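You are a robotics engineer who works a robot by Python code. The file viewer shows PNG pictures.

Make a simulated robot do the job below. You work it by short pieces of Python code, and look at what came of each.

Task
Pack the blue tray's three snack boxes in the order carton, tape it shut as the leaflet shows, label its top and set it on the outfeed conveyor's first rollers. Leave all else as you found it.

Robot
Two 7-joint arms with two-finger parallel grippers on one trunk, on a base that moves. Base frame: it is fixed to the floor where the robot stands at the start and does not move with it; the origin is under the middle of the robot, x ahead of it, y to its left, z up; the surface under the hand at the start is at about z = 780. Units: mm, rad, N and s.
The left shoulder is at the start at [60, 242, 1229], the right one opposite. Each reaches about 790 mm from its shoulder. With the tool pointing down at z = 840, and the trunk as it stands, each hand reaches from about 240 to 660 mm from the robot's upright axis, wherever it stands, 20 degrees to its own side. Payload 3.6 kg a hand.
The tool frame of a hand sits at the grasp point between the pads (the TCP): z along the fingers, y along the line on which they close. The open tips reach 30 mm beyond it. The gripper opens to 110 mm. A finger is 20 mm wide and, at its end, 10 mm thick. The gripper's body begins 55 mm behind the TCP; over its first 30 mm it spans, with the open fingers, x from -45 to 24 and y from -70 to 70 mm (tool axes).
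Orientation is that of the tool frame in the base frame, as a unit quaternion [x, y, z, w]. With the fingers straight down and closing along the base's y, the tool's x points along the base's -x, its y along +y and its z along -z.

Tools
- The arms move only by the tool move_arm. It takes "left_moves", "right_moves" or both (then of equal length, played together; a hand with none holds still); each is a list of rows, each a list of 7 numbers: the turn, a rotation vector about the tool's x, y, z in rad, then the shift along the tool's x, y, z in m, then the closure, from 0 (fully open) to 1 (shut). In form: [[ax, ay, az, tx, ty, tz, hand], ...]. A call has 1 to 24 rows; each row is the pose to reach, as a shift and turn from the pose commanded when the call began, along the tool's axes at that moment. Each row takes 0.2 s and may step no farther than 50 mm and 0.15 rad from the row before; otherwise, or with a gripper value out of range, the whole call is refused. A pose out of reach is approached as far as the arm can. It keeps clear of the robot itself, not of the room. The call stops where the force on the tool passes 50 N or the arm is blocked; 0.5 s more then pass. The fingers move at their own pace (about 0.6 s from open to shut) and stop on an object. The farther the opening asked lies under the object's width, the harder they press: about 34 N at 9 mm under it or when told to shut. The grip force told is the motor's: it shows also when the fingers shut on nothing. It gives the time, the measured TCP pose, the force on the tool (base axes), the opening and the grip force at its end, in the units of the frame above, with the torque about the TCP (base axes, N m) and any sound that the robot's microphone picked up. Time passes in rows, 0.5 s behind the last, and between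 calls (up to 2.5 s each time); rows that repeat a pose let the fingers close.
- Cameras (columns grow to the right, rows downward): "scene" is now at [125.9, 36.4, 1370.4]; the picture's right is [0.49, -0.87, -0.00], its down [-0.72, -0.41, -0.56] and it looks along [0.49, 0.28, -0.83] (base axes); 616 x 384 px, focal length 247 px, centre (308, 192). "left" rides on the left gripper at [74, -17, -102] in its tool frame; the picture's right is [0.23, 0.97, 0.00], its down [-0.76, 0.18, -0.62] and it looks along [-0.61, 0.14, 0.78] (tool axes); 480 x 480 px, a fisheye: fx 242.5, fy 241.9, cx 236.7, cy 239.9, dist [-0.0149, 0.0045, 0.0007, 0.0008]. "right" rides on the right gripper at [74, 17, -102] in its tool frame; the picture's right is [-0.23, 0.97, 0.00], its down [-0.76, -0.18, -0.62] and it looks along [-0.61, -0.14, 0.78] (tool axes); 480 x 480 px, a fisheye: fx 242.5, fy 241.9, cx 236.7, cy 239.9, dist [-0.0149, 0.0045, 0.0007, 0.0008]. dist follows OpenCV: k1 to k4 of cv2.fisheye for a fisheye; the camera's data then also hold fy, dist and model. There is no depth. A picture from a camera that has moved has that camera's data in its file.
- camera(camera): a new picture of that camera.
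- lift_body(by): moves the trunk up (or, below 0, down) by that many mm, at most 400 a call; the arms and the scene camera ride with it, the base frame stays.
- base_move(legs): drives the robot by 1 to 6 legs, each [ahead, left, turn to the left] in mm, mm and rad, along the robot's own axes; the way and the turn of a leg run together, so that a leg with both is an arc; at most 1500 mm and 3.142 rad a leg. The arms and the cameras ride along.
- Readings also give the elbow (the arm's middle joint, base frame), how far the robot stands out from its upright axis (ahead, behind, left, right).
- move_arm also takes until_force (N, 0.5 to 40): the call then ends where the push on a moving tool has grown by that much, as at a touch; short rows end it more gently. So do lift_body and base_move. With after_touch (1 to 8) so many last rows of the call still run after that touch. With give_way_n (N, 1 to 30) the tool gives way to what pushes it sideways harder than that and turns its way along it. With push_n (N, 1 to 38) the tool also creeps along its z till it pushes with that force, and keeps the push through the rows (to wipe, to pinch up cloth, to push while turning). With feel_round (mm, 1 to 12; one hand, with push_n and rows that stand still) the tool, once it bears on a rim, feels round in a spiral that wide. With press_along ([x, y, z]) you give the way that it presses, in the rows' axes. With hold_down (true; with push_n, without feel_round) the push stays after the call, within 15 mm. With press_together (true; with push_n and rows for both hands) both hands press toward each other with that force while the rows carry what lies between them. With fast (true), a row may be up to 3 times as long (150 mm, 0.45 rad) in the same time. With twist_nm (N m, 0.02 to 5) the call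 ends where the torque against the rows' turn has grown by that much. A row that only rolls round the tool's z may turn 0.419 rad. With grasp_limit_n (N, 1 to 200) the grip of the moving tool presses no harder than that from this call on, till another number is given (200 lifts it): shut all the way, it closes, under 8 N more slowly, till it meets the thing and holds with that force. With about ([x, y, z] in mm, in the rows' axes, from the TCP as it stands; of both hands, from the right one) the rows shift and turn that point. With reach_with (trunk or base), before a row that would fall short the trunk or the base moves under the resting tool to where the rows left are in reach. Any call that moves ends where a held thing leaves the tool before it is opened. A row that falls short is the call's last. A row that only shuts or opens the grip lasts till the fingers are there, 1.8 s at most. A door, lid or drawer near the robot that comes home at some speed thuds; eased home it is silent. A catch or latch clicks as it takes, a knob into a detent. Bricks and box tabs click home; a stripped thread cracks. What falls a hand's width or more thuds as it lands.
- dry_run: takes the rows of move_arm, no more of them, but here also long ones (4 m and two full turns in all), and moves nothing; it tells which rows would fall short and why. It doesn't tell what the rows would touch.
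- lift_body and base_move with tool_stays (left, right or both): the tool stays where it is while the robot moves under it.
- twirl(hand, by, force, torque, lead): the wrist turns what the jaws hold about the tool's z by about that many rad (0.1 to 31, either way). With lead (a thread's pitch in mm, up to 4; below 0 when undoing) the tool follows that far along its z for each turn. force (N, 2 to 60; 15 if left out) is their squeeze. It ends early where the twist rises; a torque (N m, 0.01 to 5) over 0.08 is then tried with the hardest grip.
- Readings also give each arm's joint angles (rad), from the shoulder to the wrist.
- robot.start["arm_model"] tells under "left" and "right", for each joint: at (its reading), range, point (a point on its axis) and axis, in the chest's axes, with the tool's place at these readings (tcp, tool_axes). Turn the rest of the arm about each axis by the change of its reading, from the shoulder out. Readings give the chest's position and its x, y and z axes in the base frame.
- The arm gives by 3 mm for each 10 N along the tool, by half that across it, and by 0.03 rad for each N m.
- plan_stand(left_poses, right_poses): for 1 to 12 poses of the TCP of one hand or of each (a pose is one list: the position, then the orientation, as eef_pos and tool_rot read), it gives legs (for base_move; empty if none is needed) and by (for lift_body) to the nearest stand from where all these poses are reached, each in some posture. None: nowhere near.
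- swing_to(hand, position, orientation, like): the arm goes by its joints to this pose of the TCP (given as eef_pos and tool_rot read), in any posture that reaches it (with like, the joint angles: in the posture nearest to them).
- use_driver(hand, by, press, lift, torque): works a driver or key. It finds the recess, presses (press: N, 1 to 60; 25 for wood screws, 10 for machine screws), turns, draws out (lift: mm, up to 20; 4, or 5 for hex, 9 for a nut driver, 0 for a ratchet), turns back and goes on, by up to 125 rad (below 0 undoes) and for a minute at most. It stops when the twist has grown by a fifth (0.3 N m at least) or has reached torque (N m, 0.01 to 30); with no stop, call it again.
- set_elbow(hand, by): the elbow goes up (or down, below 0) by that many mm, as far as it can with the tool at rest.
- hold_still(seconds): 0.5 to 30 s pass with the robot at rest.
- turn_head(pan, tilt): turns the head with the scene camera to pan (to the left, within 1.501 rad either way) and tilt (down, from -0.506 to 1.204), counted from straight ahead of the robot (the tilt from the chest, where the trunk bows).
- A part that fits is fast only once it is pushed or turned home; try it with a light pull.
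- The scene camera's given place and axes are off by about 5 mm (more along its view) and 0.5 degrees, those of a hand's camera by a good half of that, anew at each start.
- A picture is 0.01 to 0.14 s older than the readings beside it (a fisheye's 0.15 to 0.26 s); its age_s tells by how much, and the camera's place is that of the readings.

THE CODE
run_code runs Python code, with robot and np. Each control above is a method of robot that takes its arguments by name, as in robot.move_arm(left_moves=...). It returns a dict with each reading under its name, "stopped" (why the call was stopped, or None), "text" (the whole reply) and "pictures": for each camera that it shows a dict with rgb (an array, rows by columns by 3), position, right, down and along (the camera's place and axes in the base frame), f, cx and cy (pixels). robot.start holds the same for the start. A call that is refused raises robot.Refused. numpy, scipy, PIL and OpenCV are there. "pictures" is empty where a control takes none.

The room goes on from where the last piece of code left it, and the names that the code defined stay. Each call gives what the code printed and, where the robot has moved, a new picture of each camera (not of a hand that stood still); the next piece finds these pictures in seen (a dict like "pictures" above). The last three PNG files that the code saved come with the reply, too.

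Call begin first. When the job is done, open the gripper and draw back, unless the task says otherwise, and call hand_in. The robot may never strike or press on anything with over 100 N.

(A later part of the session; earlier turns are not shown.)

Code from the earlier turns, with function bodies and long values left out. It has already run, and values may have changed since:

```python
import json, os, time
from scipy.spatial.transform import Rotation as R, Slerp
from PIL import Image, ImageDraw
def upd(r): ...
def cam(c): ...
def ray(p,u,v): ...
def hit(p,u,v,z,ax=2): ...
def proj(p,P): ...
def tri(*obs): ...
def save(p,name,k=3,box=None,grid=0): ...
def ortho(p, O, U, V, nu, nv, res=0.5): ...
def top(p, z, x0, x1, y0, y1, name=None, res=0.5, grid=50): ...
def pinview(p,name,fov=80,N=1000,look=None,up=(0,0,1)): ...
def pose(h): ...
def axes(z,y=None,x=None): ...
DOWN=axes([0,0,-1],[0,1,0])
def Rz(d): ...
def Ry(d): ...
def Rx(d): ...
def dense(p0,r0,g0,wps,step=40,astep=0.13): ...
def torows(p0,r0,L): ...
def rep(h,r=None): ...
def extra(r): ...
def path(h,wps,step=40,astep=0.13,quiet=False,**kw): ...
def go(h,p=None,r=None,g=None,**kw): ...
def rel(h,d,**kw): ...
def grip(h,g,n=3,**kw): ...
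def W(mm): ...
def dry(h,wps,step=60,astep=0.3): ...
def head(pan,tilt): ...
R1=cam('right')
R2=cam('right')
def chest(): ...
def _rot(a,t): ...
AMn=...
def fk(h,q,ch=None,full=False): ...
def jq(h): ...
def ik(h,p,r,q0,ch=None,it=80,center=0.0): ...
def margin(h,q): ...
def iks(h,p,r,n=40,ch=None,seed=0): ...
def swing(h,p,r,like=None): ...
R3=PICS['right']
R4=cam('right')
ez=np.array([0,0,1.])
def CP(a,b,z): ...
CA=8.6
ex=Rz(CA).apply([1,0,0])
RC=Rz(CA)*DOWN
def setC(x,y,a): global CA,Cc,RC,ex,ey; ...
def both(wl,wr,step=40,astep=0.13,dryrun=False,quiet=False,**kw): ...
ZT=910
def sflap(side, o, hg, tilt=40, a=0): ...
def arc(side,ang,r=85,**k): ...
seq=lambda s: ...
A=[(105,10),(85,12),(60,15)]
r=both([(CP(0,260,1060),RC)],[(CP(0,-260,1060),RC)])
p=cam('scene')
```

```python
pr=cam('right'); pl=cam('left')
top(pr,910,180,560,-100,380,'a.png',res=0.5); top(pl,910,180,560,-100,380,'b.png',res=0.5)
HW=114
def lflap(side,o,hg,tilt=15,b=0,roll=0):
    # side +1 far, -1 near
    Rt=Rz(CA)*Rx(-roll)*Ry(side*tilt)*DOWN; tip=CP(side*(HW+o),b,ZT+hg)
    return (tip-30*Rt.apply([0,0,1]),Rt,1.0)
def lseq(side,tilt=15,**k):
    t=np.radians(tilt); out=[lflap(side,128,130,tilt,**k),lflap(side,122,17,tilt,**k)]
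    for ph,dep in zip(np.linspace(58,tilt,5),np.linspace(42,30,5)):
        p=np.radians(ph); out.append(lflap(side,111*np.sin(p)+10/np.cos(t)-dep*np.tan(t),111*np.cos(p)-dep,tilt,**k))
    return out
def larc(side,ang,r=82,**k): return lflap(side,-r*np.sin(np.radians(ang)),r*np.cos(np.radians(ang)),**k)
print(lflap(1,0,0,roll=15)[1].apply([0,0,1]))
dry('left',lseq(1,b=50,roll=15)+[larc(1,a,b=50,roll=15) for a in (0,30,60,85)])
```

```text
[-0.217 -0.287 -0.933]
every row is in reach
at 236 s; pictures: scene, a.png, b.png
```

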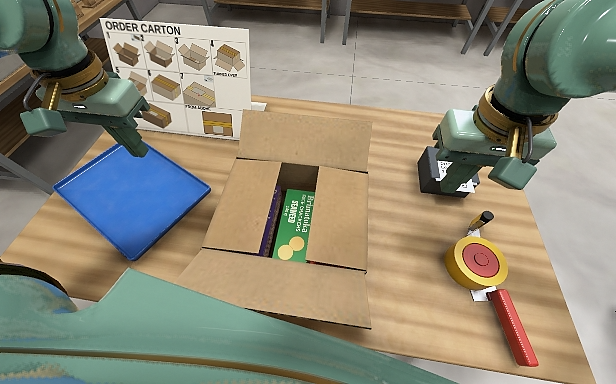

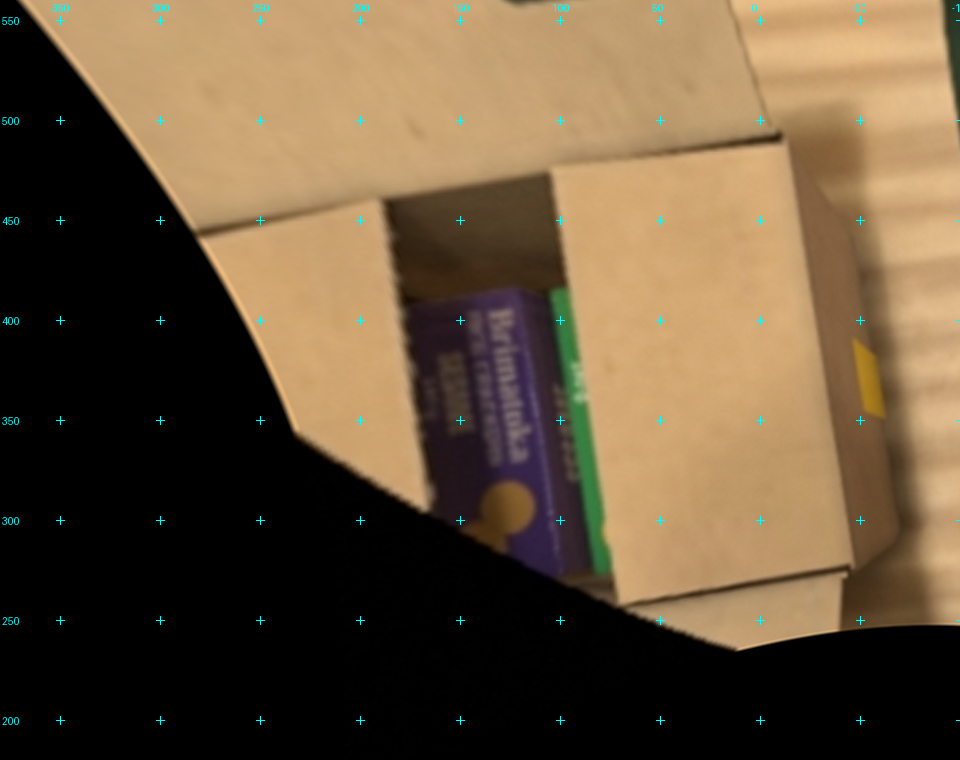

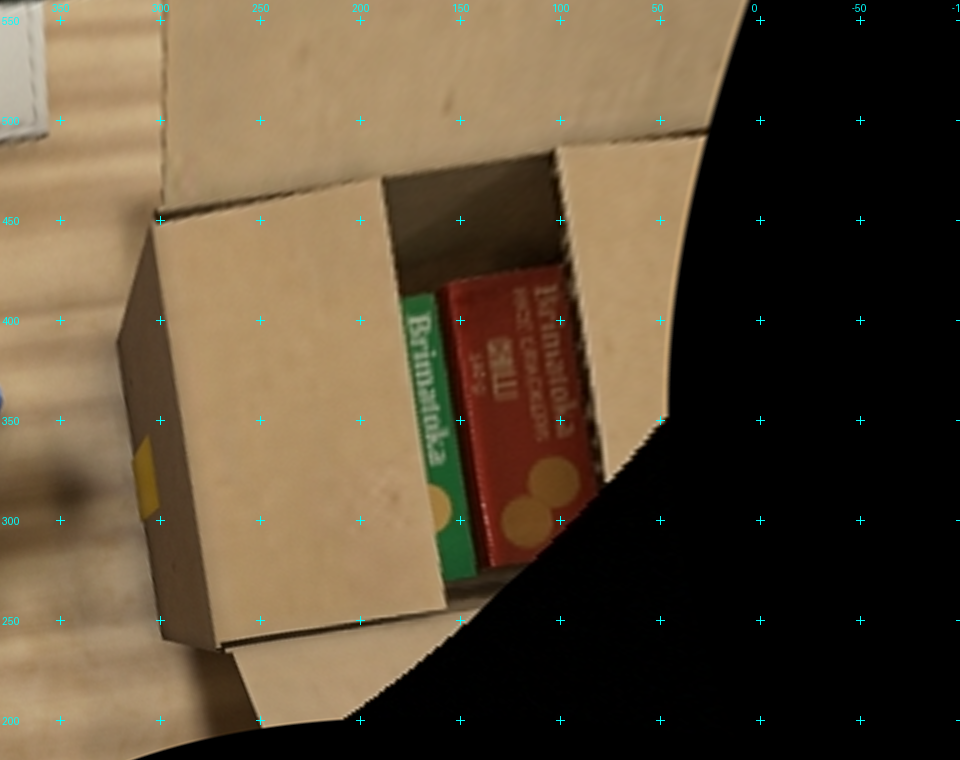

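```python
setC(364.5,129,8.7); HW=111
Rh=Rz(CA)*Rx(10)*DOWN
def tipat(P,Rt,g=1.0): return (np.array(P,float)-30*Rt.apply([0,0,1]),Rt,g)
r=path('right',[tipat(CP(-55,-163,950),Rh)])
r=path('right',[tipat(CP(-55,-163,900),Rh)],step=6,until_force=3)
r=upd(robot.move_arm(right_moves=[[0,0,0,0,0,0,1.0]]*6,push_n=9,hold_down=True)); extra(r); rep('right',r)
q=lseq(1,b=50,roll=15)
r=path('left',[(CP(150,130,1090),q[0][1])]+q[:2])
```

```text
> right joints allow a turn about the tool's z of: [1.745, -5.585]
right pos [334.2 -45.3 979.1] z [-0.035  0.171 -0.985] y [-0.153  0.973  0.175] F [-0.3, 0.1, 0.3] T [-0.01, 0.0, 0.04] w 0.0 gf 24.6 stop: None
   > right joints allow a turn about the tool's z of: [1.047, -5.061]
   > stopped in row 9 (right hand): the force on the tool changed by as much as was asked; the commanded pose now lies on the row's line, as far along as the tool got
right pos [337.3 -48.  934.1] z [-0.027  0.172 -0.985] y [-0.146  0.974  0.174] F [0.8, -0.3, 0.7] T [0.02, -0.01, 0.0] w 0.0 gf 24.5 stop: stopped in row 9 (right hand): the force on the tool changed by as much as was asked; the commanded pose now lies on the row's line, as far along as the tool got
   > right joints allow a turn about the tool's z of: [1.047, -4.887]
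right pos [336.1 -47.  932.1] z [-0.025  0.176 -0.984] y [-0.146  0.973  0.178] F [1.8, -0.9, 8.3] T [0.11, 0.06, 0.0] w 0.0 gf 25.0 stop: None
   > left joints allow a turn about the tool's z of: [4.189, -2.094]
left pos [593.  222.8 954.2] z [-0.218 -0.288 -0.932] y [-0.145  0.954 -0.261] F [0.5, -0.9, 0.2] T [0.0, 0.01, -0.01] w 0.1 gf 0.0 stop: None
at 246 s; pictures: scene, right, left
```

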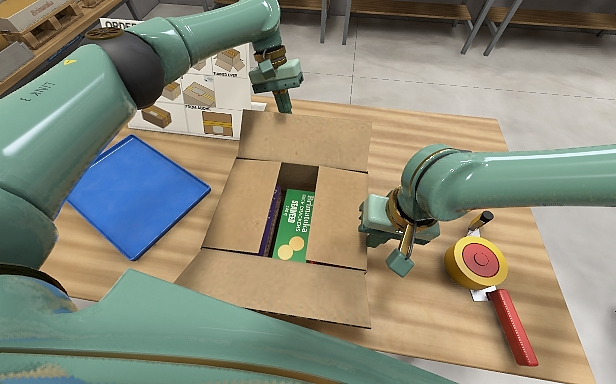

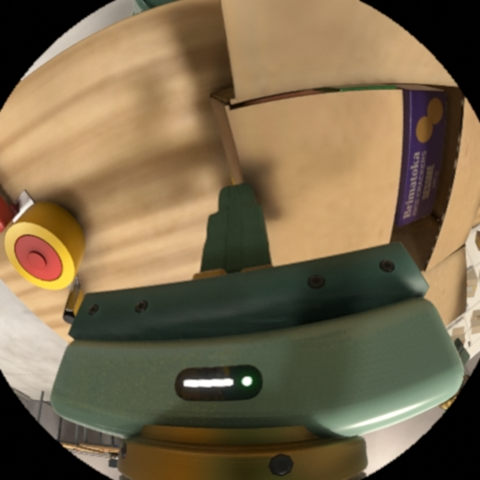

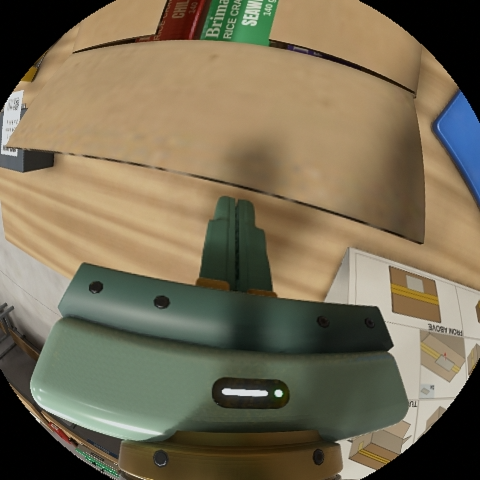

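```python
r=path('left',q[2:]+[larc(1,a,b=50,roll=15) for a in (-5,10)],step=10,until_force=8)
p=cam('scene'); save(p,'a.png',2)
if not r['stopped']:
    r=path('left',[larc(1,a,b=50,roll=15,tilt=t) for a,t in ((25,15),(40,12),(55,8),(70,4),(82,0))],step=10,until_force=10)
```

```text
> left joints allow a turn about the tool's z of: [5.236, -2.094]
left pos [ 462.2  200.3 1018.9] z [-0.214 -0.286 -0.934] y [-0.144  0.955 -0.26 ] F [1.6, 0.0, 0.2] T [-0.02, -0.04, 0.01] w 0.1 gf 0.1 stop: None
   > left joints allow a turn about the tool's z of: [4.712, -1.222]
left pos [381.7 189.6 954.3] z [ 0.036 -0.258 -0.966] y [-0.148  0.954 -0.26 ] F [0.2, -4.6, 5.3] T [-0.18, 0.02, 0.03] w 0.0 gf 0.0 stop: None
at 262 s; pictures: scene, left, a.png
```

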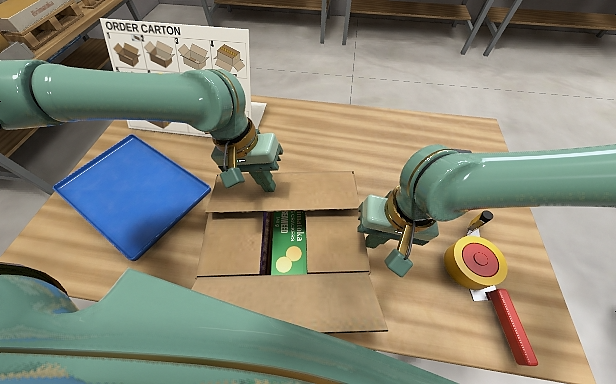

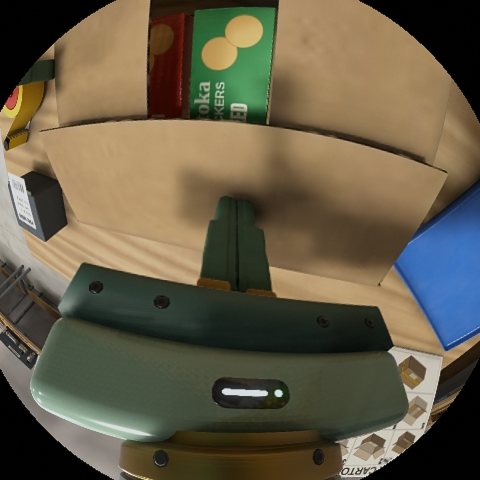

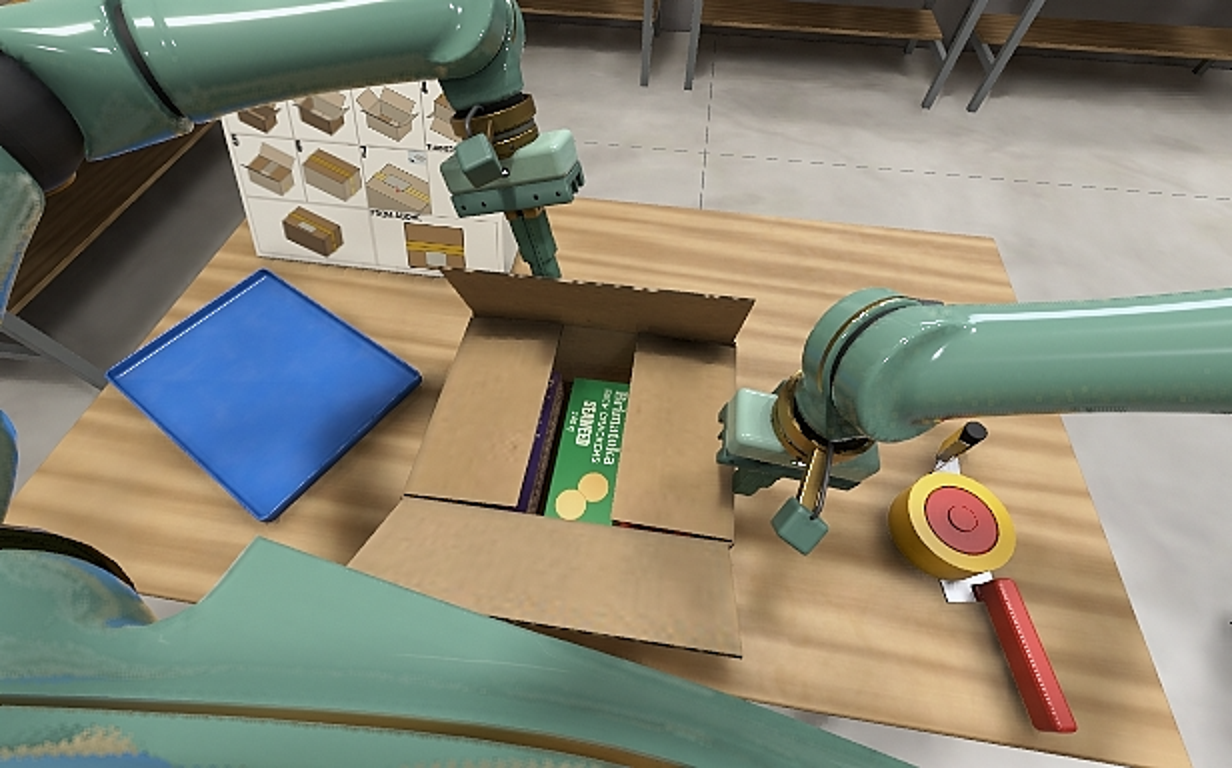

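```python
p=cam('scene'); top(p,908,150,560,-100,380,'a.png',res=0.5)
pl=cam('left'); top(pl,908,150,560,-100,380,'b.png',res=0.5)
r=upd(robot.hold_still(seconds=0.5)); rep('right',r); rep('left',r)
```

```text
right pos [334.5 -46.7 931. ] z [-0.023  0.174 -0.984] y [-0.148  0.973  0.176] F [-1.7, -1.9, 8.4] T [0.11, 0.14, 0.06] w 0.0 gf 24.8 stop: None
left pos [382.4 189.7 952.4] z [ 0.034 -0.26  -0.965] y [-0.146  0.954 -0.262] F [-0.3, -3.1, 4.1] T [-0.12, 0.04, 0.02] w 0.0 gf 0.2 stop: None
at 267 s; pictures: scene, a.png, b.png
```

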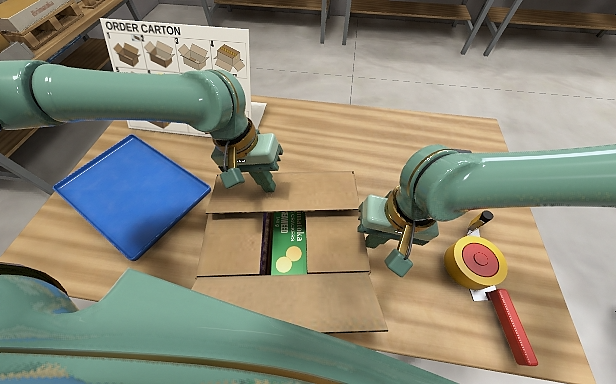

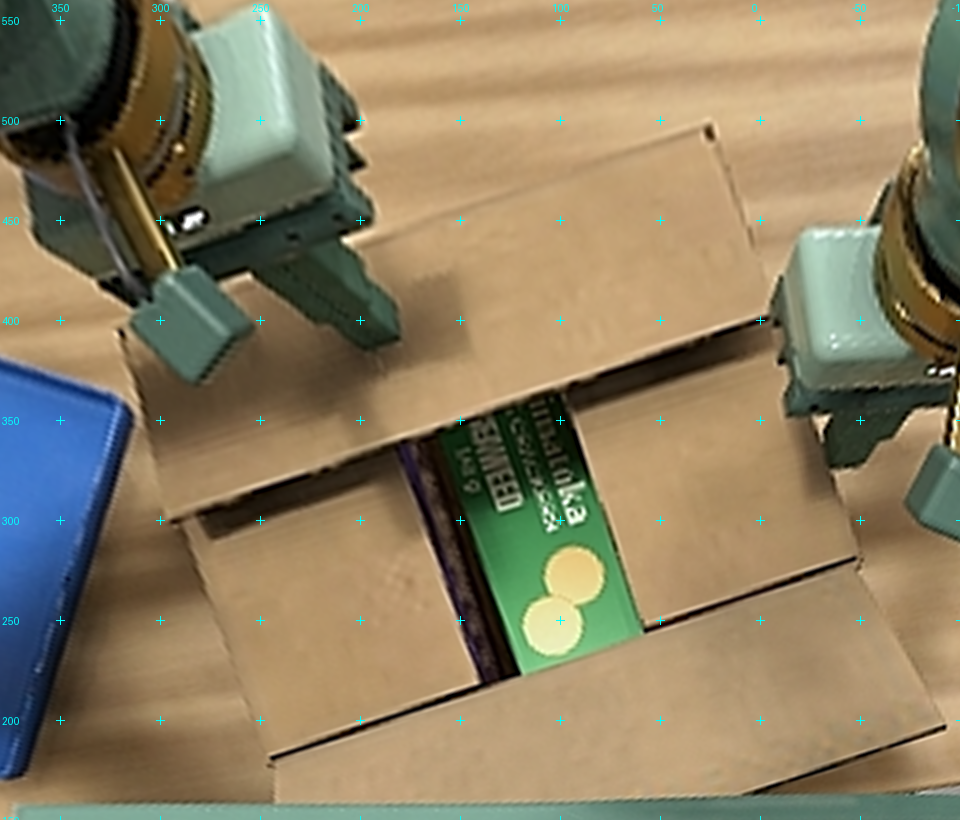

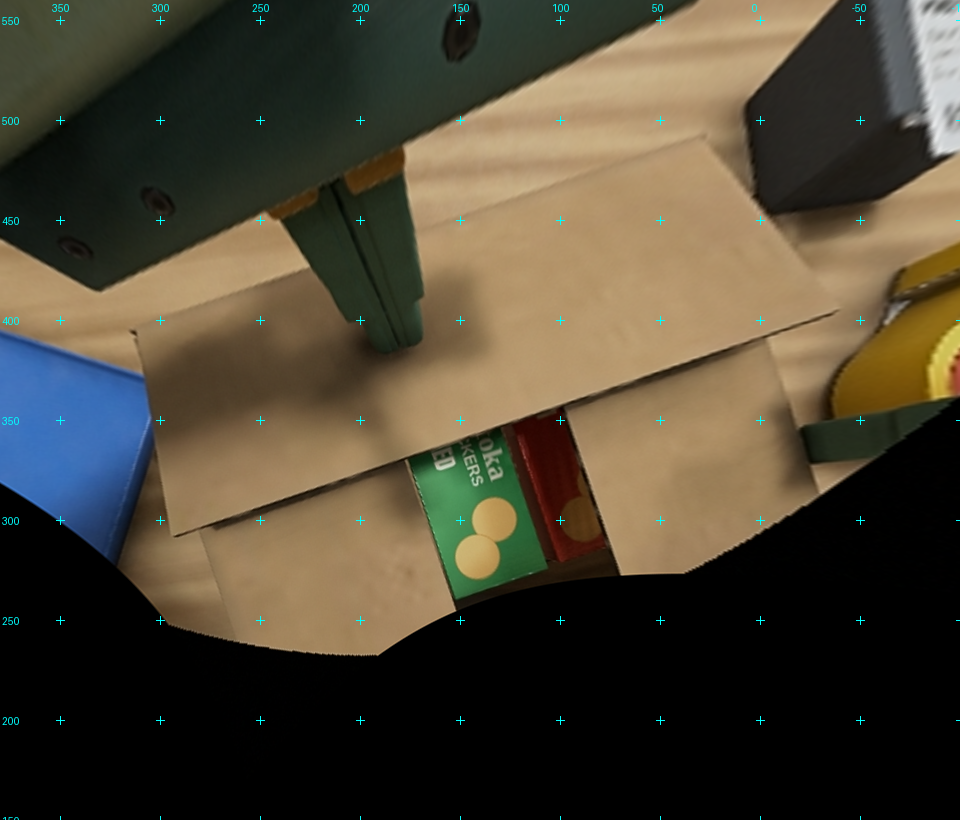

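```python
setC(337,134,18.9)
p0,r0=pose('left')
for z in (946,941,936,931,926,921):
    t=(952-z)/30
    r=go('left',np.array([p0[0],p0[1],z])-ex*4*min(1,t*2),r0,step=3,until_force=8,quiet=True)
    print(pose('left')[0],r['left_contact_force'],r['stopped'])
    if r['stopped'] or r['left_contact_force'][2]>14: break
```

```text
> left joints allow a turn about the tool's z of: [4.712, -1.222]
[380.4 189.3 946.4] [0.9, -1.8, 4.1] None
   > left joints allow a turn about the tool's z of: [4.712, -1.222]
[380.2 189.3 940.9] [0.9, -1.6, 5.2] None
   > left joints allow a turn about the tool's z of: [4.712, -1.222]
   > stopped in row 2 (left hand): the force on the tool changed by as much as was asked; the commanded pose now lies on the row's line, as far along as the tool got
[380.2 189.  940.9] [0.6, 0.8, 3.4] stopped in row 2 (left hand): the force on the tool changed by as much as was asked; the commanded pose now lies on the row's line, as far along as the tool got
at 273 s; pictures: scene, left
```

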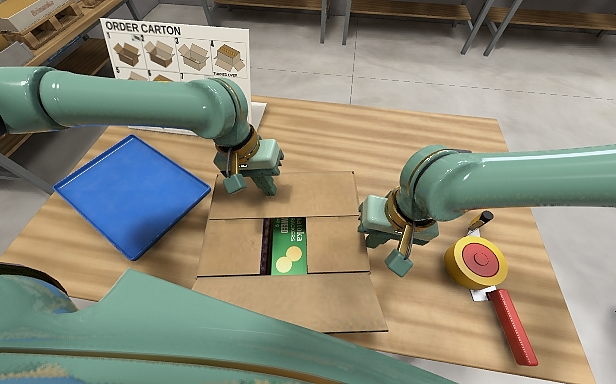

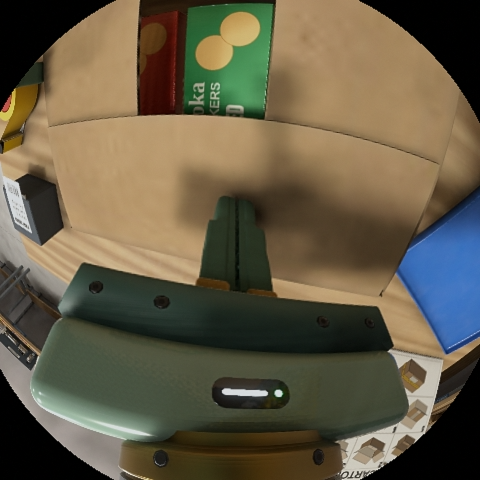

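```python
r=upd(robot.move_arm(left_moves=[[0,0,0,0,0,0,1.0]]*8,push_n=12,press_along=[float(v) for v in pose('left')[1].inv().apply([0,0,-1])],hold_down=True)); extra(r); rep('left',r)
r=upd(robot.hold_still(seconds=8)); rep('left',r)
p0,r0=pose('left')
for dz in (8,16,24,32,40):
    r=go('left',p0+ez*dz+ex*dz*0.2,r0,step=8,quiet=True); r=upd(robot.hold_still(seconds=0.5)); print(pose('left')[0],r['left_contact_force'])
r=go('left',p0+ez*90+ex*10,r0)
```

```text
> left joints allow a turn about the tool's z of: [4.712, -1.222]
left pos [381.1 188.6 940. ] z [ 0.033 -0.256 -0.966] y [-0.144  0.955 -0.258] F [-1.4, 1.0, 11.3] T [0.04, 0.06, -0.01] w 0.1 gf 0.0 stop: None
left pos [381.1 188.6 940. ] z [ 0.033 -0.256 -0.966] y [-0.144  0.955 -0.258] F [-2.0, 1.3, 11.4] T [0.05, 0.09, -0.02] w 0.1 gf 0.0 stop: None
   > left joints allow a turn about the tool's z of: [4.712, -1.222]
[381.8 188.9 945. ] [-1.3, -0.3, 2.8]
   > left joints allow a turn about the tool's z of: [4.712, -1.222]
[383.9 191.1 955.8] [0.1, 0.2, 1.5]
   > left joints allow a turn about the tool's z of: [4.712, -1.222]
[386.5 190.9 962.2] [0.4, 0.0, 0.3]
   > left joints allow a turn about the tool's z of: [4.887, -1.222]
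[386.3 190.  971.6] [0.1, 0.3, 0.2]
   > left joints allow a turn about the tool's z of: [4.887, -1.222]
[389.5 193.1 979.6] [-0.1, 0.2, -0.4]
   > left joints allow a turn about the tool's z of: [5.411, -1.222]
left pos [ 390.4  189.7 1029.8] z [ 0.034 -0.254 -0.967] y [-0.138  0.957 -0.256] F [0.5, 0.3, 0.0] T [0.01, 0.04, 0.01] w 0.2 gf 0.0 stop: None
at 295 s; pictures: scene, left
```

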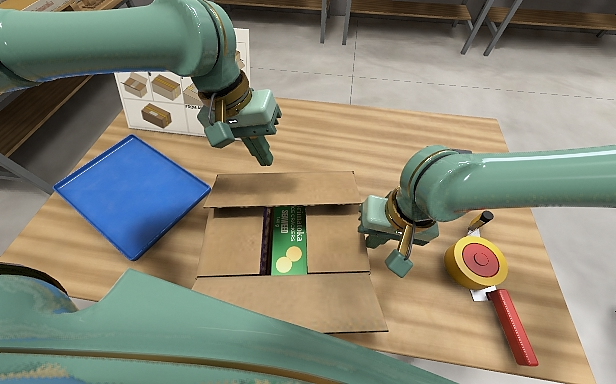

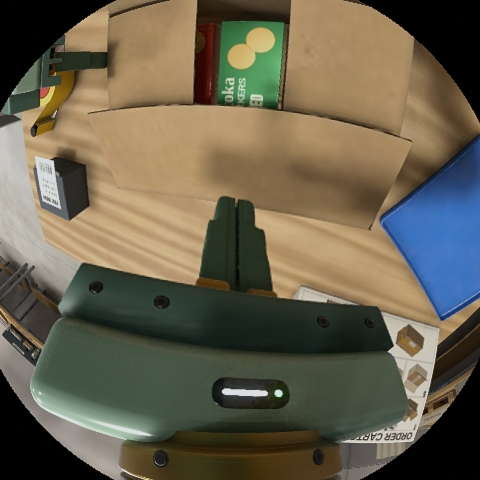

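```python
r=rel('right',[0,-20,60])
Rg=Rz(19)*Rx(-35)*DOWN
w=[([340,-150,1010],Rz(10)*DOWN),([345,-290,915],Rz(19)*Rx(-30)*DOWN)]
print(w[1][1].apply([0,0,1]))
dry('right',w)
w2=[([330,-345,900],Rz(19)*Ry(10)*DOWN)]
dry('right',w[:1]+w2)
```

```text
> right joints allow a turn about the tool's z of: [1.571, -5.585]
right pos [335.3 -67.  986.9] z [-0.021  0.17  -0.985] y [-0.146  0.974  0.171] F [-0.3, -0.9, 0.5] T [-0.01, -0.01, -0.04] w 0.0 gf 24.9 stop: None
[ 0.163 -0.473 -0.866]
every row is in reach
every row is in reach
at 299 s; pictures: scene, right
```

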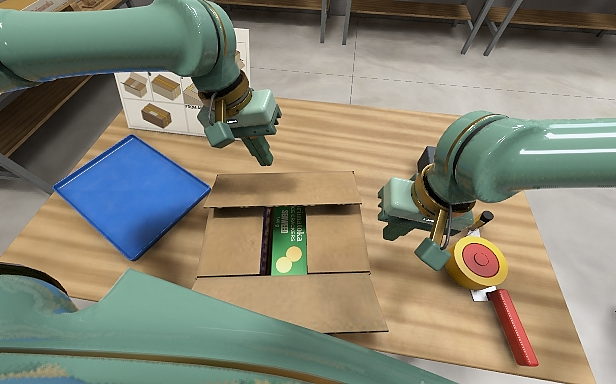

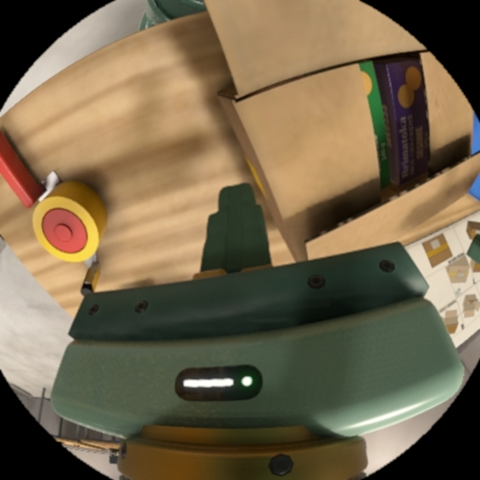

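```python
r=path('right',[([340,-150,1010],Rz(10)*DOWN,0.0),([330,-335,905],Rz(19)*Ry(10)*DOWN,0.0)])
H1=cam('right'); save(H1,'a.png',3,(100,0,400,300),grid=20)
w=[([375,-420,885],Rz(19)*Rx(50)*DOWN,0.0)]
print(w[0][1].apply([0,0,1]))
r=path('right',[([360,-400,930],Rz(19)*Rx(25)*DOWN,0.0)]+w)
H2=cam('right'); save(H2,'b.png',3,(60,0,460,300),grid=20)
```

```text
> right joints allow a turn about the tool's z of: [1.92, -4.014]
right pos [ 328.6 -335.1  904. ] z [-0.164 -0.056 -0.985] y [-0.323  0.946  0.001] F [-0.7, -0.5, -0.1] T [0.0, 0.0, 0.03] w 109.6 gf 0.1 stop: None
[-0.249  0.724 -0.643]
   > right joints allow a turn about the tool's z of: [2.967, -3.84]
right pos [ 377.  -419.7  885.3] z [-0.247  0.728 -0.64 ] y [-0.211  0.604  0.769] F [0.5, 0.5, -0.4] T [-0.01, 0.01, -0.01] w 109.6 gf 0.2 stop: None
at 308 s; pictures: scene, right, a.png, b.png
```

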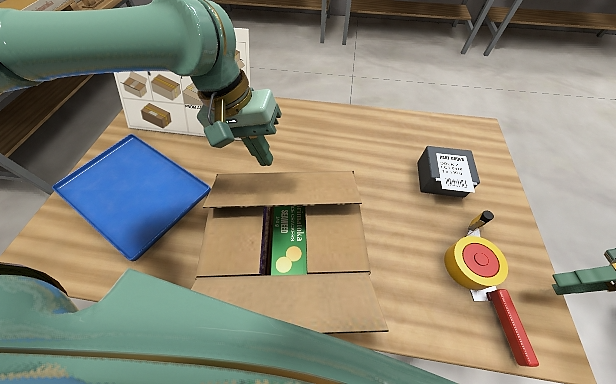

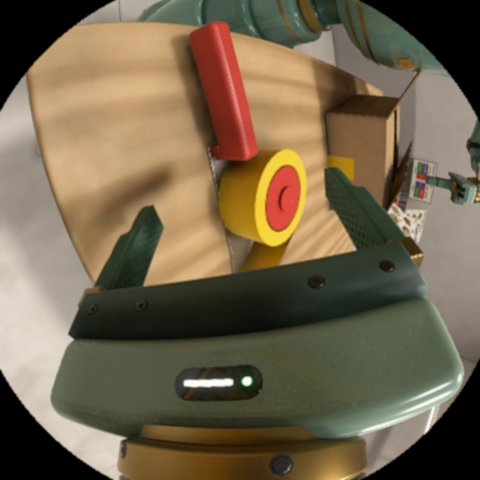

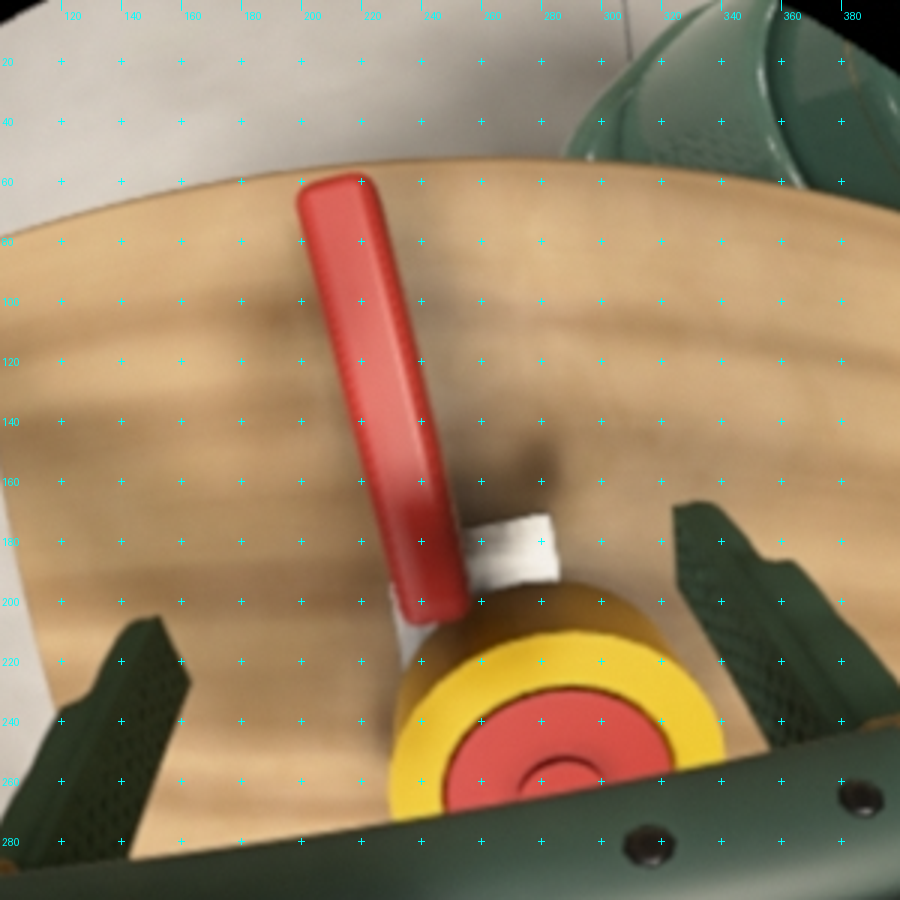

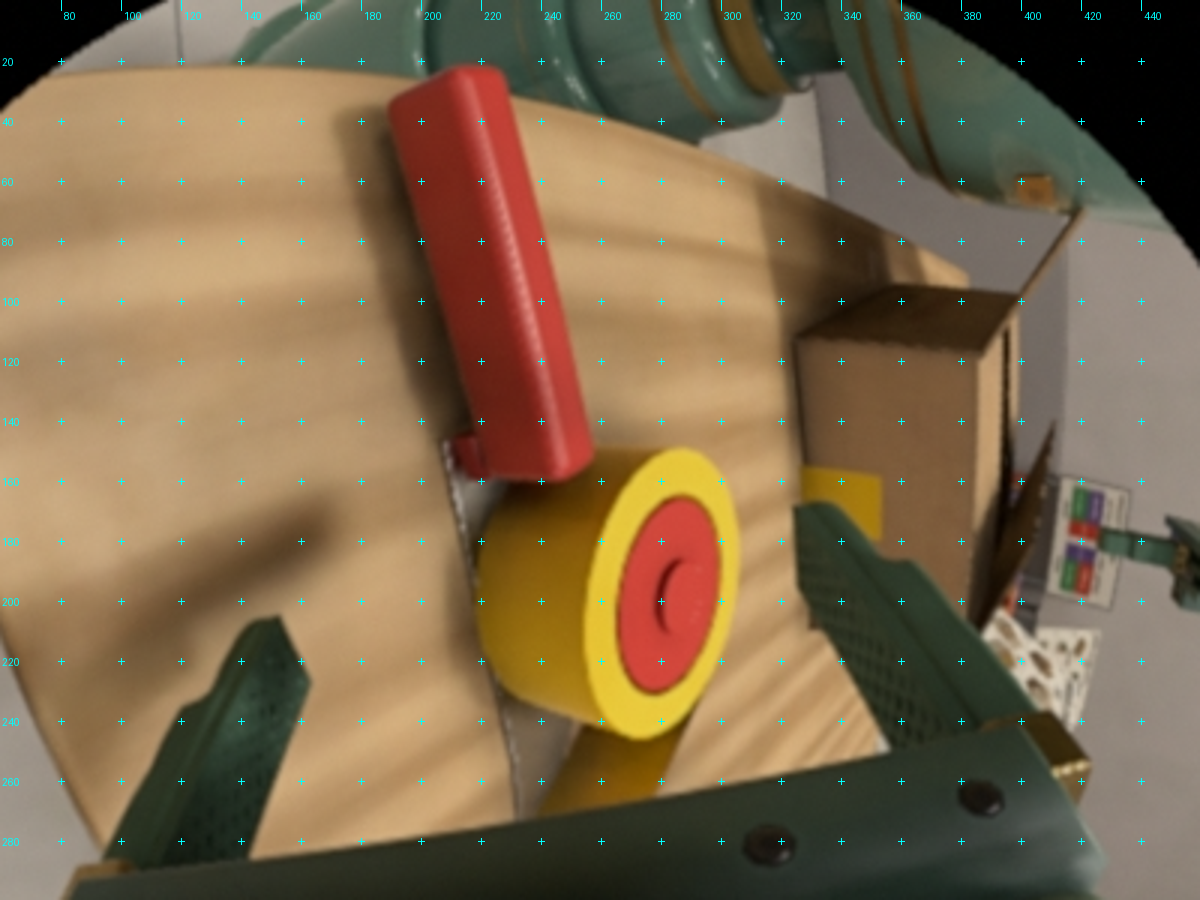

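```python
top(H1,824,200,460,-420,-220,'a.png',res=0.25,grid=20)
print('hub',tri((R1,250,178),(R2,254.5,129.5),(R4,251,68),(R3,239,88.5)))
print('roller',tri((R1,251,261),(R2,255.5,242),(R4,254,202),(R3,241.5,160)))
gu=Rz(19).apply([1,0,0]); gv=Rz(19).apply([0,1,0]); O=np.array([345,-329,0.])
a=ortho(H2,O-10*gv-140*gu+870*ez,gu,-ez,260,110,0.25); im=Image.fromarray(a); d=ImageDraw.Draw(im)
for z in range(770,870,10): d.line([0,(870-z)*4,15,(870-z)*4],fill=(0,255,255)); d.text((16,(870-z)*4-5),str(z),fill=(0,255,255))
for u in range(-120,120,20): d.line([(u+140)*4,0,(u+140)*4,10],fill=(0,255,255)); d.text(((u+140)*4,12),str(u),fill=(0,255,255))
im.save('b.png')
r=path('right',[([360,-400,960],Rz(19)*Rx(25)*DOWN),([380,-250,1060],Rz(19)*DOWN)])
```

```text
hub (array([ 384.602, -285.696,  854.278]), [4.5, 10.3, 18.3, 31.6])
roller (array([ 463.149, -299.484,  930.267]), [12.2, 11.0, 43.5, 43.8])
   > right joints allow a turn about the tool's z of: [1.571, -5.061]
right pos [ 379.7 -248.7 1059.3] z [ 0.002 -0.014 -1.   ] y [-0.327  0.945 -0.014] F [0.4, -0.3, -0.3] T [0.0, -0.02, 0.0] w 109.6 gf 0.1 stop: None
at 312 s; pictures: scene, right, a.png, b.png
```

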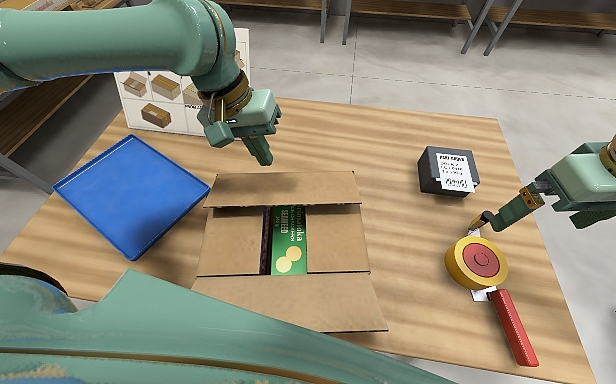

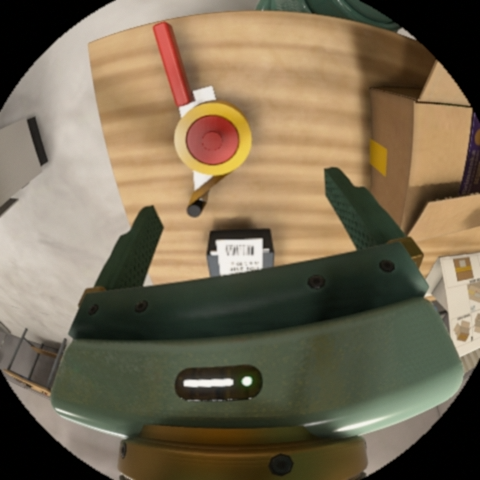

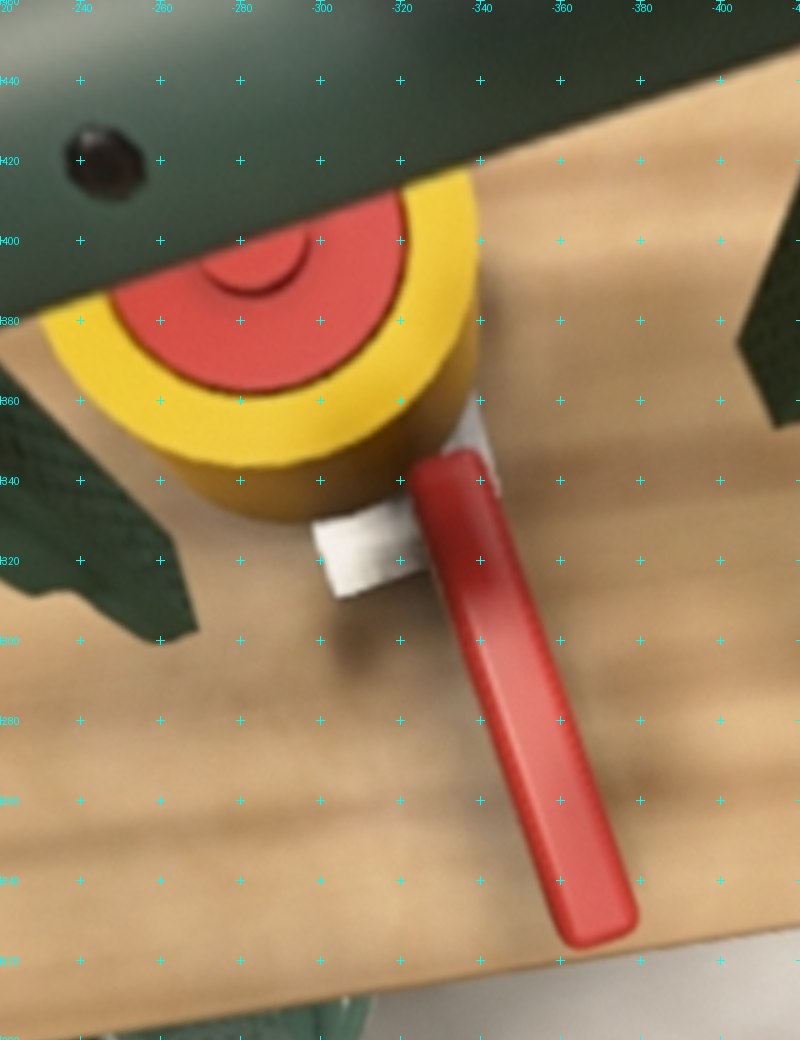

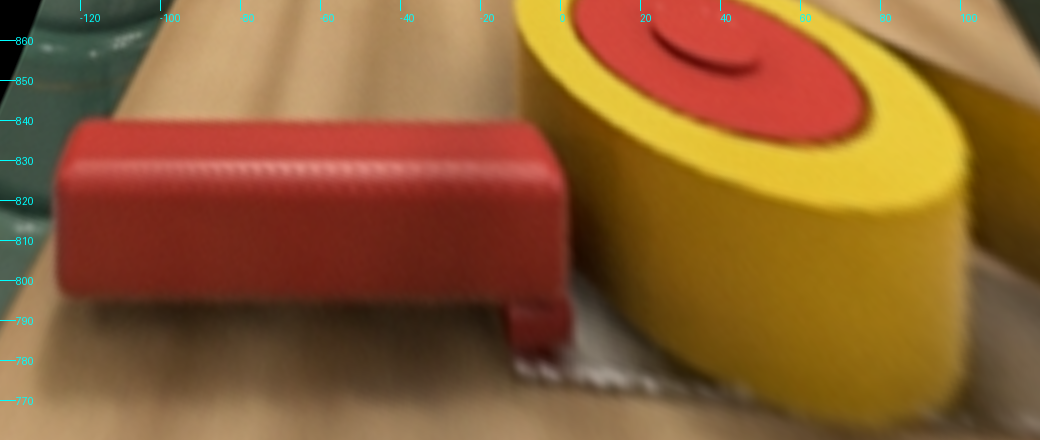

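```python
R5=cam('right')
print('hub',tri((R1,250,178),(R2,254.5,129.5),(R4,251,68),(R5,212,139)))
print('roller',tri((R1,251,261),(R2,255.5,242),(R4,254,202),(R5,194,210)))
print('blade',hit(R4,273,176,838))
# gun frame: origin roller centre, mid width; u toward head, v toward blade side, w up as it lies
def gunR(th,T):
    t=np.radians(th); u=-(np.cos(t)*T+np.sin(t)*ez); v=-np.sin(t)*T+np.cos(t)*ez
    return R.from_matrix(np.stack([u,v,np.cross(u,v)],1))
def graspT(psi,ug=-205):
    s=np.radians(psi); return np.array([ug,33.,0]), axes([np.sin(s),0,-np.cos(s)],[0,1,0])
KEY=[(-190,850,100),(-172,850,100),(-172,910,100),(-160,923,95),(-80,923,85),(0,923,70),(80,923,52),(160,923,36),(172,850,36),(180,840,65)]
def segd(a,b,c,d):
    t=np.linspace(0,1,12)[:,None]; A=a+(b-a)*t; B=c+(d-c)*t
    return np.linalg.norm(A[:,None]-B[None],axis=2).min()
def caps(h,q,ch):
    P,T,pts,axs=fk(h,q,ch,True); z=T[:,2]
    return [(pts[1],pts[3],62),(pts[3],pts[5],52),(pts[5],P-z*100,48),(P-z*80-T[:,1]*30,P-z*80+T[:,1]*30,42),(P-z*55,P+z*20,18),(P-z*102+T[:,0]*74,P-z*125+T[:,0]*60,25)]
def bodyclear(h,q,ch):
    c,C=ch; cs=caps(h,q,ch); o='left' if h=='right' else 'right'; s=1 if h=='right' else -1
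    B=[(c+C@[0,-90,40],c+C@[0,90,40],130),(c+C@[0,0,0],c+C@[0,0,-450],130),(c+C@[19,s*180,0],c+C@[19,s*250,0],85),(c+C@[30,0,150],c+C@[30,0,220],100)]
    return min(segd(a,b,A,Bb)-r-rr for a,b,r in cs[1:] for A,Bb,rr in B)
def runeval(cx,cy,ca,psi,dz=0,q0=None,verbose=False):
    c,C=chest(); ch=(np.array([41.,0,1230+dz]),C); T=Rz(ca).apply([0,1,0]); gp,gr=graspT(psi); Q=[]; sc=[]
    poses=[]
    for s,z,th in KEY:
        Rg=gunR(th,T); poses.append((np.array([cx,cy,z])+s*T+Rg.apply(gp),Rg*gr))
    best=None
    for q0 in ([1.4,0.9,-1.5,1.6,2.2,-1.5,0.9],[1.4,0.9,-1.5,1.6,0.5,1.0,-0.5],[1.4,0.9,-1.5,1.6,-0.5,-1.0,1.0],[1.4,0.9,-1.5,1.6,-2.2,1.5,-1.5]):
        q=np.array(q0); Q=[]; ok=True
        for p,r in poses:
            q1,e=ik('right',p,r,q,ch,it=40,center=0.2)
            if e>3: ok=False; break
            Q.append(q1); q=q1
        if not ok: continue
        m=min(margin('right',q) for q in Q); bc=min(bodyclear('right',q,ch) for q in Q); el=min(q[3] for q in Q); jump=max(np.abs(a-b).max() for a,b in zip(Q,Q[1:]))
        s=min(m,bc/150,(el-0.3)/1.0)
        if best is None or s>best[0]: best=(round(s,2),round(m,2),round(bc),round(el,2),round(jump,2),Q)
    return best
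t=time.time(); res=[]
for ca in (0,20,40,60):
    for psi in (20,45):
        for cx in (430,510,590):
            for cy in (-300,-200,-100,0):
                b=runeval(cx,cy,ca,psi)
                if b: res.append((b[0],ca,psi,cx,cy,b[1:5]))
res.sort(reverse=True)
for x in res[:30]: print(x)
print(time.time()-t)
```

```text
hub (array([ 393.138, -284.245,  831.743]), [0.4, 0.7, 1.6, 1.2])
roller (array([ 514.392, -307.512,  827.358]), [1.0, 1.1, 1.4, 1.2])
blade [ 495.651 -286.214  838.   ]
(np.float64(0.12), 0, 20, 510, -300, (np.float64(0.12), 113, np.float64(1.62), np.float64(1.1)))
(np.float64(0.07), 0, 20, 510, -200, (np.float64(0.07), 108, np.float64(1.19), np.float64(0.78)))
(np.float64(0.06), 40, 20, 590, 0, (np.float64(0.06), 48, np.float64(0.7), np.float64(0.79)))
(np.float64(0.02), 20, 20, 590, -100, (np.float64(0.02), 89, np.float64(1.22), np.float64(0.66)))
(np.float64(0.02), 20, 20, 510, -100, (np.float64(0.02), 39, np.float64(1.41), np.float64(0.76)))
(np.float64(0.02), 0, 45, 590, -300, (np.float64(0.02), 142, np.float64(0.94), np.float64(0.64)))
(np.float64(0.02), 0, 45, 510, -300, (np.float64(0.02), 126, np.float64(1.33), np.float64(0.67)))
(np.float64(0.02), 0, 20, 590, -300, (np.float64(0.02), 174, np.float64(1.33), np.float64(1.8)))
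(np.float64(-0.34), 40, 20, 510, -100, (np.float64(0.02), -51, np.float64(1.18), np.float64(0.95)))
(np.float64(-0.44), 20, 20, 590, -300, (np.float64(0.02), -66, np.float64(0.42), np.float64(1.09)))
(np.float64(-0.72), 40, 20, 590, -100, (np.float64(0.02), -108, np.float64(0.24), np.float64(0.76)))
45.28548574447632
at 314 s; pictures: none, as the robot has not moved
```

```python
print(os.cpu_count())
def fkb(h,Q,ch):
    m=AMn[h]; c,C=ch; N=len(Q); Rm=np.tile(C,(N,1,1)); t=np.tile(c,(N,1)).astype(float); pts=[]; axs=[]
    for i in range(7):
        pts.append(Rm@m['pt'][i]+t); axs.append(Rm@m['ax'][i]); a=m['ax'][i]
        K=np.array([[0,-a[2],a[1]],[a[2],0,-a[0]],[-a[1],a[0],0]]); d=(Q[:,i]-m['at'][i])[:,None,None]
        Qm=np.eye(3)+np.sin(d)*K+(1-np.cos(d))*(K@K)
        t=t+np.einsum('nij,nj->ni',Rm,m['pt'][i]-Qm@m['pt'][i]); Rm=Rm@Qm
    return Rm@m['tcp']+t,Rm@m['T'],np.stack(pts,1),np.stack(axs,1)
def ikb(h,Pt,Rt,Q,ch,it=30,center=0.15):
    m=AMn[h]; lo,hi=m['rg'][:,0]+0.02,m['rg'][:,1]-0.02; Q=Q.copy(); mid=(lo+hi)/2
    for k in range(it+1):
        P,T,pts,axs=fkb(h,Q,ch)
        e=np.concatenate([(Pt-P)/300,R.from_matrix(Rt@T.transpose(0,2,1)).as_rotvec()],1)
        if k==it: break
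        J=np.concatenate([np.cross(axs,P[:,None]-pts)/300,axs],2).transpose(0,2,1)
        u=(Q-mid)/((hi-lo)/2); w=1/(1+10*u**10); WJ=w[:,:,None]*J.transpose(0,2,1)
        Jp=WJ@np.linalg.inv(J@WJ+2e-4*np.eye(6)); dq=np.einsum('nij,nj->ni',Jp,e)
        if k<it-5:
            n=-center*u**7; Jq=J.transpose(0,2,1)@np.linalg.inv(J@J.transpose(0,2,1)+1e-5*np.eye(6)); dq+=n-np.einsum('nij,nj->ni',Jq@J,n)
        dq*=np.minimum(1,0.35/np.maximum(np.abs(dq).max(1),1e-9))[:,None]; Q=np.clip(Q+dq,lo,hi)
    return Q,300*np.linalg.norm(e,axis=1),pts
def graspT(psi,ug=-205,sg=1):
    s=np.radians(psi); return np.array([ug,33.,0]), axes([np.sin(s),0,-np.cos(s)],[0,sg,0])
def search(cfgs,dz=0,ns=10):
    ch=(np.array([41.,0,1230+dz]),chest()[1]); PP=[];RR=[]
    for ca,psi,sg,cx,cy in cfgs:
        T=Rz(ca).apply([0,1,0]); gp,gr=graspT(psi,sg=sg); a=[];b=[]
        for s,z,th in KEY:
            Rg=gunR(th,T); a.append(np.array([cx,cy,z])+s*T+Rg.apply(gp)); b.append((Rg*gr).as_matrix())
        PP.append(a);RR.append(b)
    PP=np.repeat(np.array(PP),ns,0); RR=np.repeat(np.array(RR),ns,0); rg=AMn['right']['rg']; rs=np.random.RandomState(1)
    Q0=rs.uniform(rg[:,0],rg[:,1],(len(PP),7)); Q0[:,:4]=[1.4,0.8,-1.4,1.6]+0.3*rs.randn(len(PP),4)
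    K=len(KEY); QQ=np.zeros((len(PP),K,7)); E=np.zeros((len(PP),K))
    QQ[:,5],E[:,5],_=ikb('right',PP[:,5],RR[:,5],Q0,ch,40)
    for k in list(range(6,K))+list(range(4,-1,-1)):
        QQ[:,k],E[:,k],_=ikb('right',PP[:,k],RR[:,k],QQ[:,k-1 if k>5 else k+1],ch,14)
    M=np.minimum(QQ-rg[:,0],rg[:,1]-QQ).min((1,2)); J=np.abs(np.diff(QQ,axis=1)).max((1,2)); ok=E.max(1)<3; out=[]
    for i,cf in enumerate(cfgs):
        idx=[j for j in range(i*ns,(i+1)*ns) if ok[j]]
        if not idx: continue
        j=max(idx,key=lambda j:min(M[j],1.3-J[j])); bc=min(bodyclear('right',q,ch) for q in QQ[j,[0,5,7,8]])
        out.append((round(float(min(M[j],bc/150,1.3-J[j],QQ[j,:,3].min()-0.3)),2),cf,dz,round(float(M[j]),2),round(bc),round(float(J[j]),2),QQ[j]))
    return out
cfgs=[(ca,psi,sg,cx,cy) for ca in (-20,0,20,40,60) for psi in (0,20,45) for sg in (1,-1) for cx in (430,510,590) for cy in (-300,-200,-100,0)]
t=time.time(); res=search(cfgs,0); res.sort(key=lambda x:-x[0]); print(time.time()-t)
for x in res[:30]: print(x[:6])
```

```text
2
19.53826117515564
(0.43, (0, 0, 1, 590, -300), 0, 0.43, 186, 0.56)
(0.4, (20, 0, 1, 590, -200), 0, 0.4, 102, 0.62)
(0.4, (20, 0, -1, 590, -200), 0, 0.4, 66, 0.89)
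(0.37, (0, 20, -1, 590, -300), 0, 0.37, 170, 0.69)
(0.37, (20, 20, -1, 590, -200), 0, 0.37, 95, 0.9)
(0.31, (0, 0, -1, 590, -300), 0, 0.31, 181, 0.74)
(0.29, (0, 20, 1, 590, -300), 0, 0.29, 171, 0.62)
(0.25, (40, 0, -1, 590, 0), 0, 0.25, 41, 0.53)
(0.24, (40, 0, 1, 590, 0), 0, 0.24, 59, 0.46)
(0.21, (20, 0, 1, 510, -100), 0, 0.21, 34, 0.66)
(0.21, (20, 0, 1, 590, -100), 0, 0.21, 95, 0.59)
(0.21, (20, 0, -1, 510, -100), 0, 0.21, 37, 0.49)
(0.21, (20, 0, -1, 590, -100), 0, 0.21, 96, 0.45)
(0.19, (0, 0, 1, 590, -200), 0, 0.19, 137, 0.53)
(0.19, (0, 0, -1, 590, -200), 0, 0.19, 138, 0.47)
(0.15, (0, 0, 1, 510, -200), 0, 0.15, 121, 0.6)
(0.15, (0, 0, -1, 510, -200), 0, 0.15, 122, 0.64)
(0.14, (0, 0, 1, 510, -300), 0, 0.14, 114, 0.62)
(0.14, (0, 0, -1, 510, -300), 0, 0.14, 114, 0.78)
(0.13, (20, 0, 1, 510, -200), 0, 0.13, 23, 0.99)
(0.13, (20, 0, -1, 510, -200), 0, 0.13, 23, 0.55)
(0.12, (0, 20, 1, 510, -300), 0, 0.12, 125, 0.89)
(0.12, (0, 20, -1, 510, -300), 0, 0.12, 125, 0.94)
(0.12, (0, 45, -1, 590, -300), 0, 0.12, 139, 0.64)
(0.12, (20, 20, 1, 590, -300), 0, 0.21, 90, 0.81)
(0.12, (20, 20, -1, 590, -300), 0, 0.25, 90, 1.14)
(0.11, (-20, 0, 1, 510, -300), 0, 0.11, 167, 0.58)
(0.11, (-20, 0, -1, 510, -300), 0, 0.11, 167, 0.54)
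(0.11, (0, 45, 1, 590, -300), 0, 0.11, 132, 0.71)
(0.11, (0, 45, -1, 510, -300), 0, 0.11, 126, 0.68)
at 314 s; pictures: none, as the robot has not moved
```

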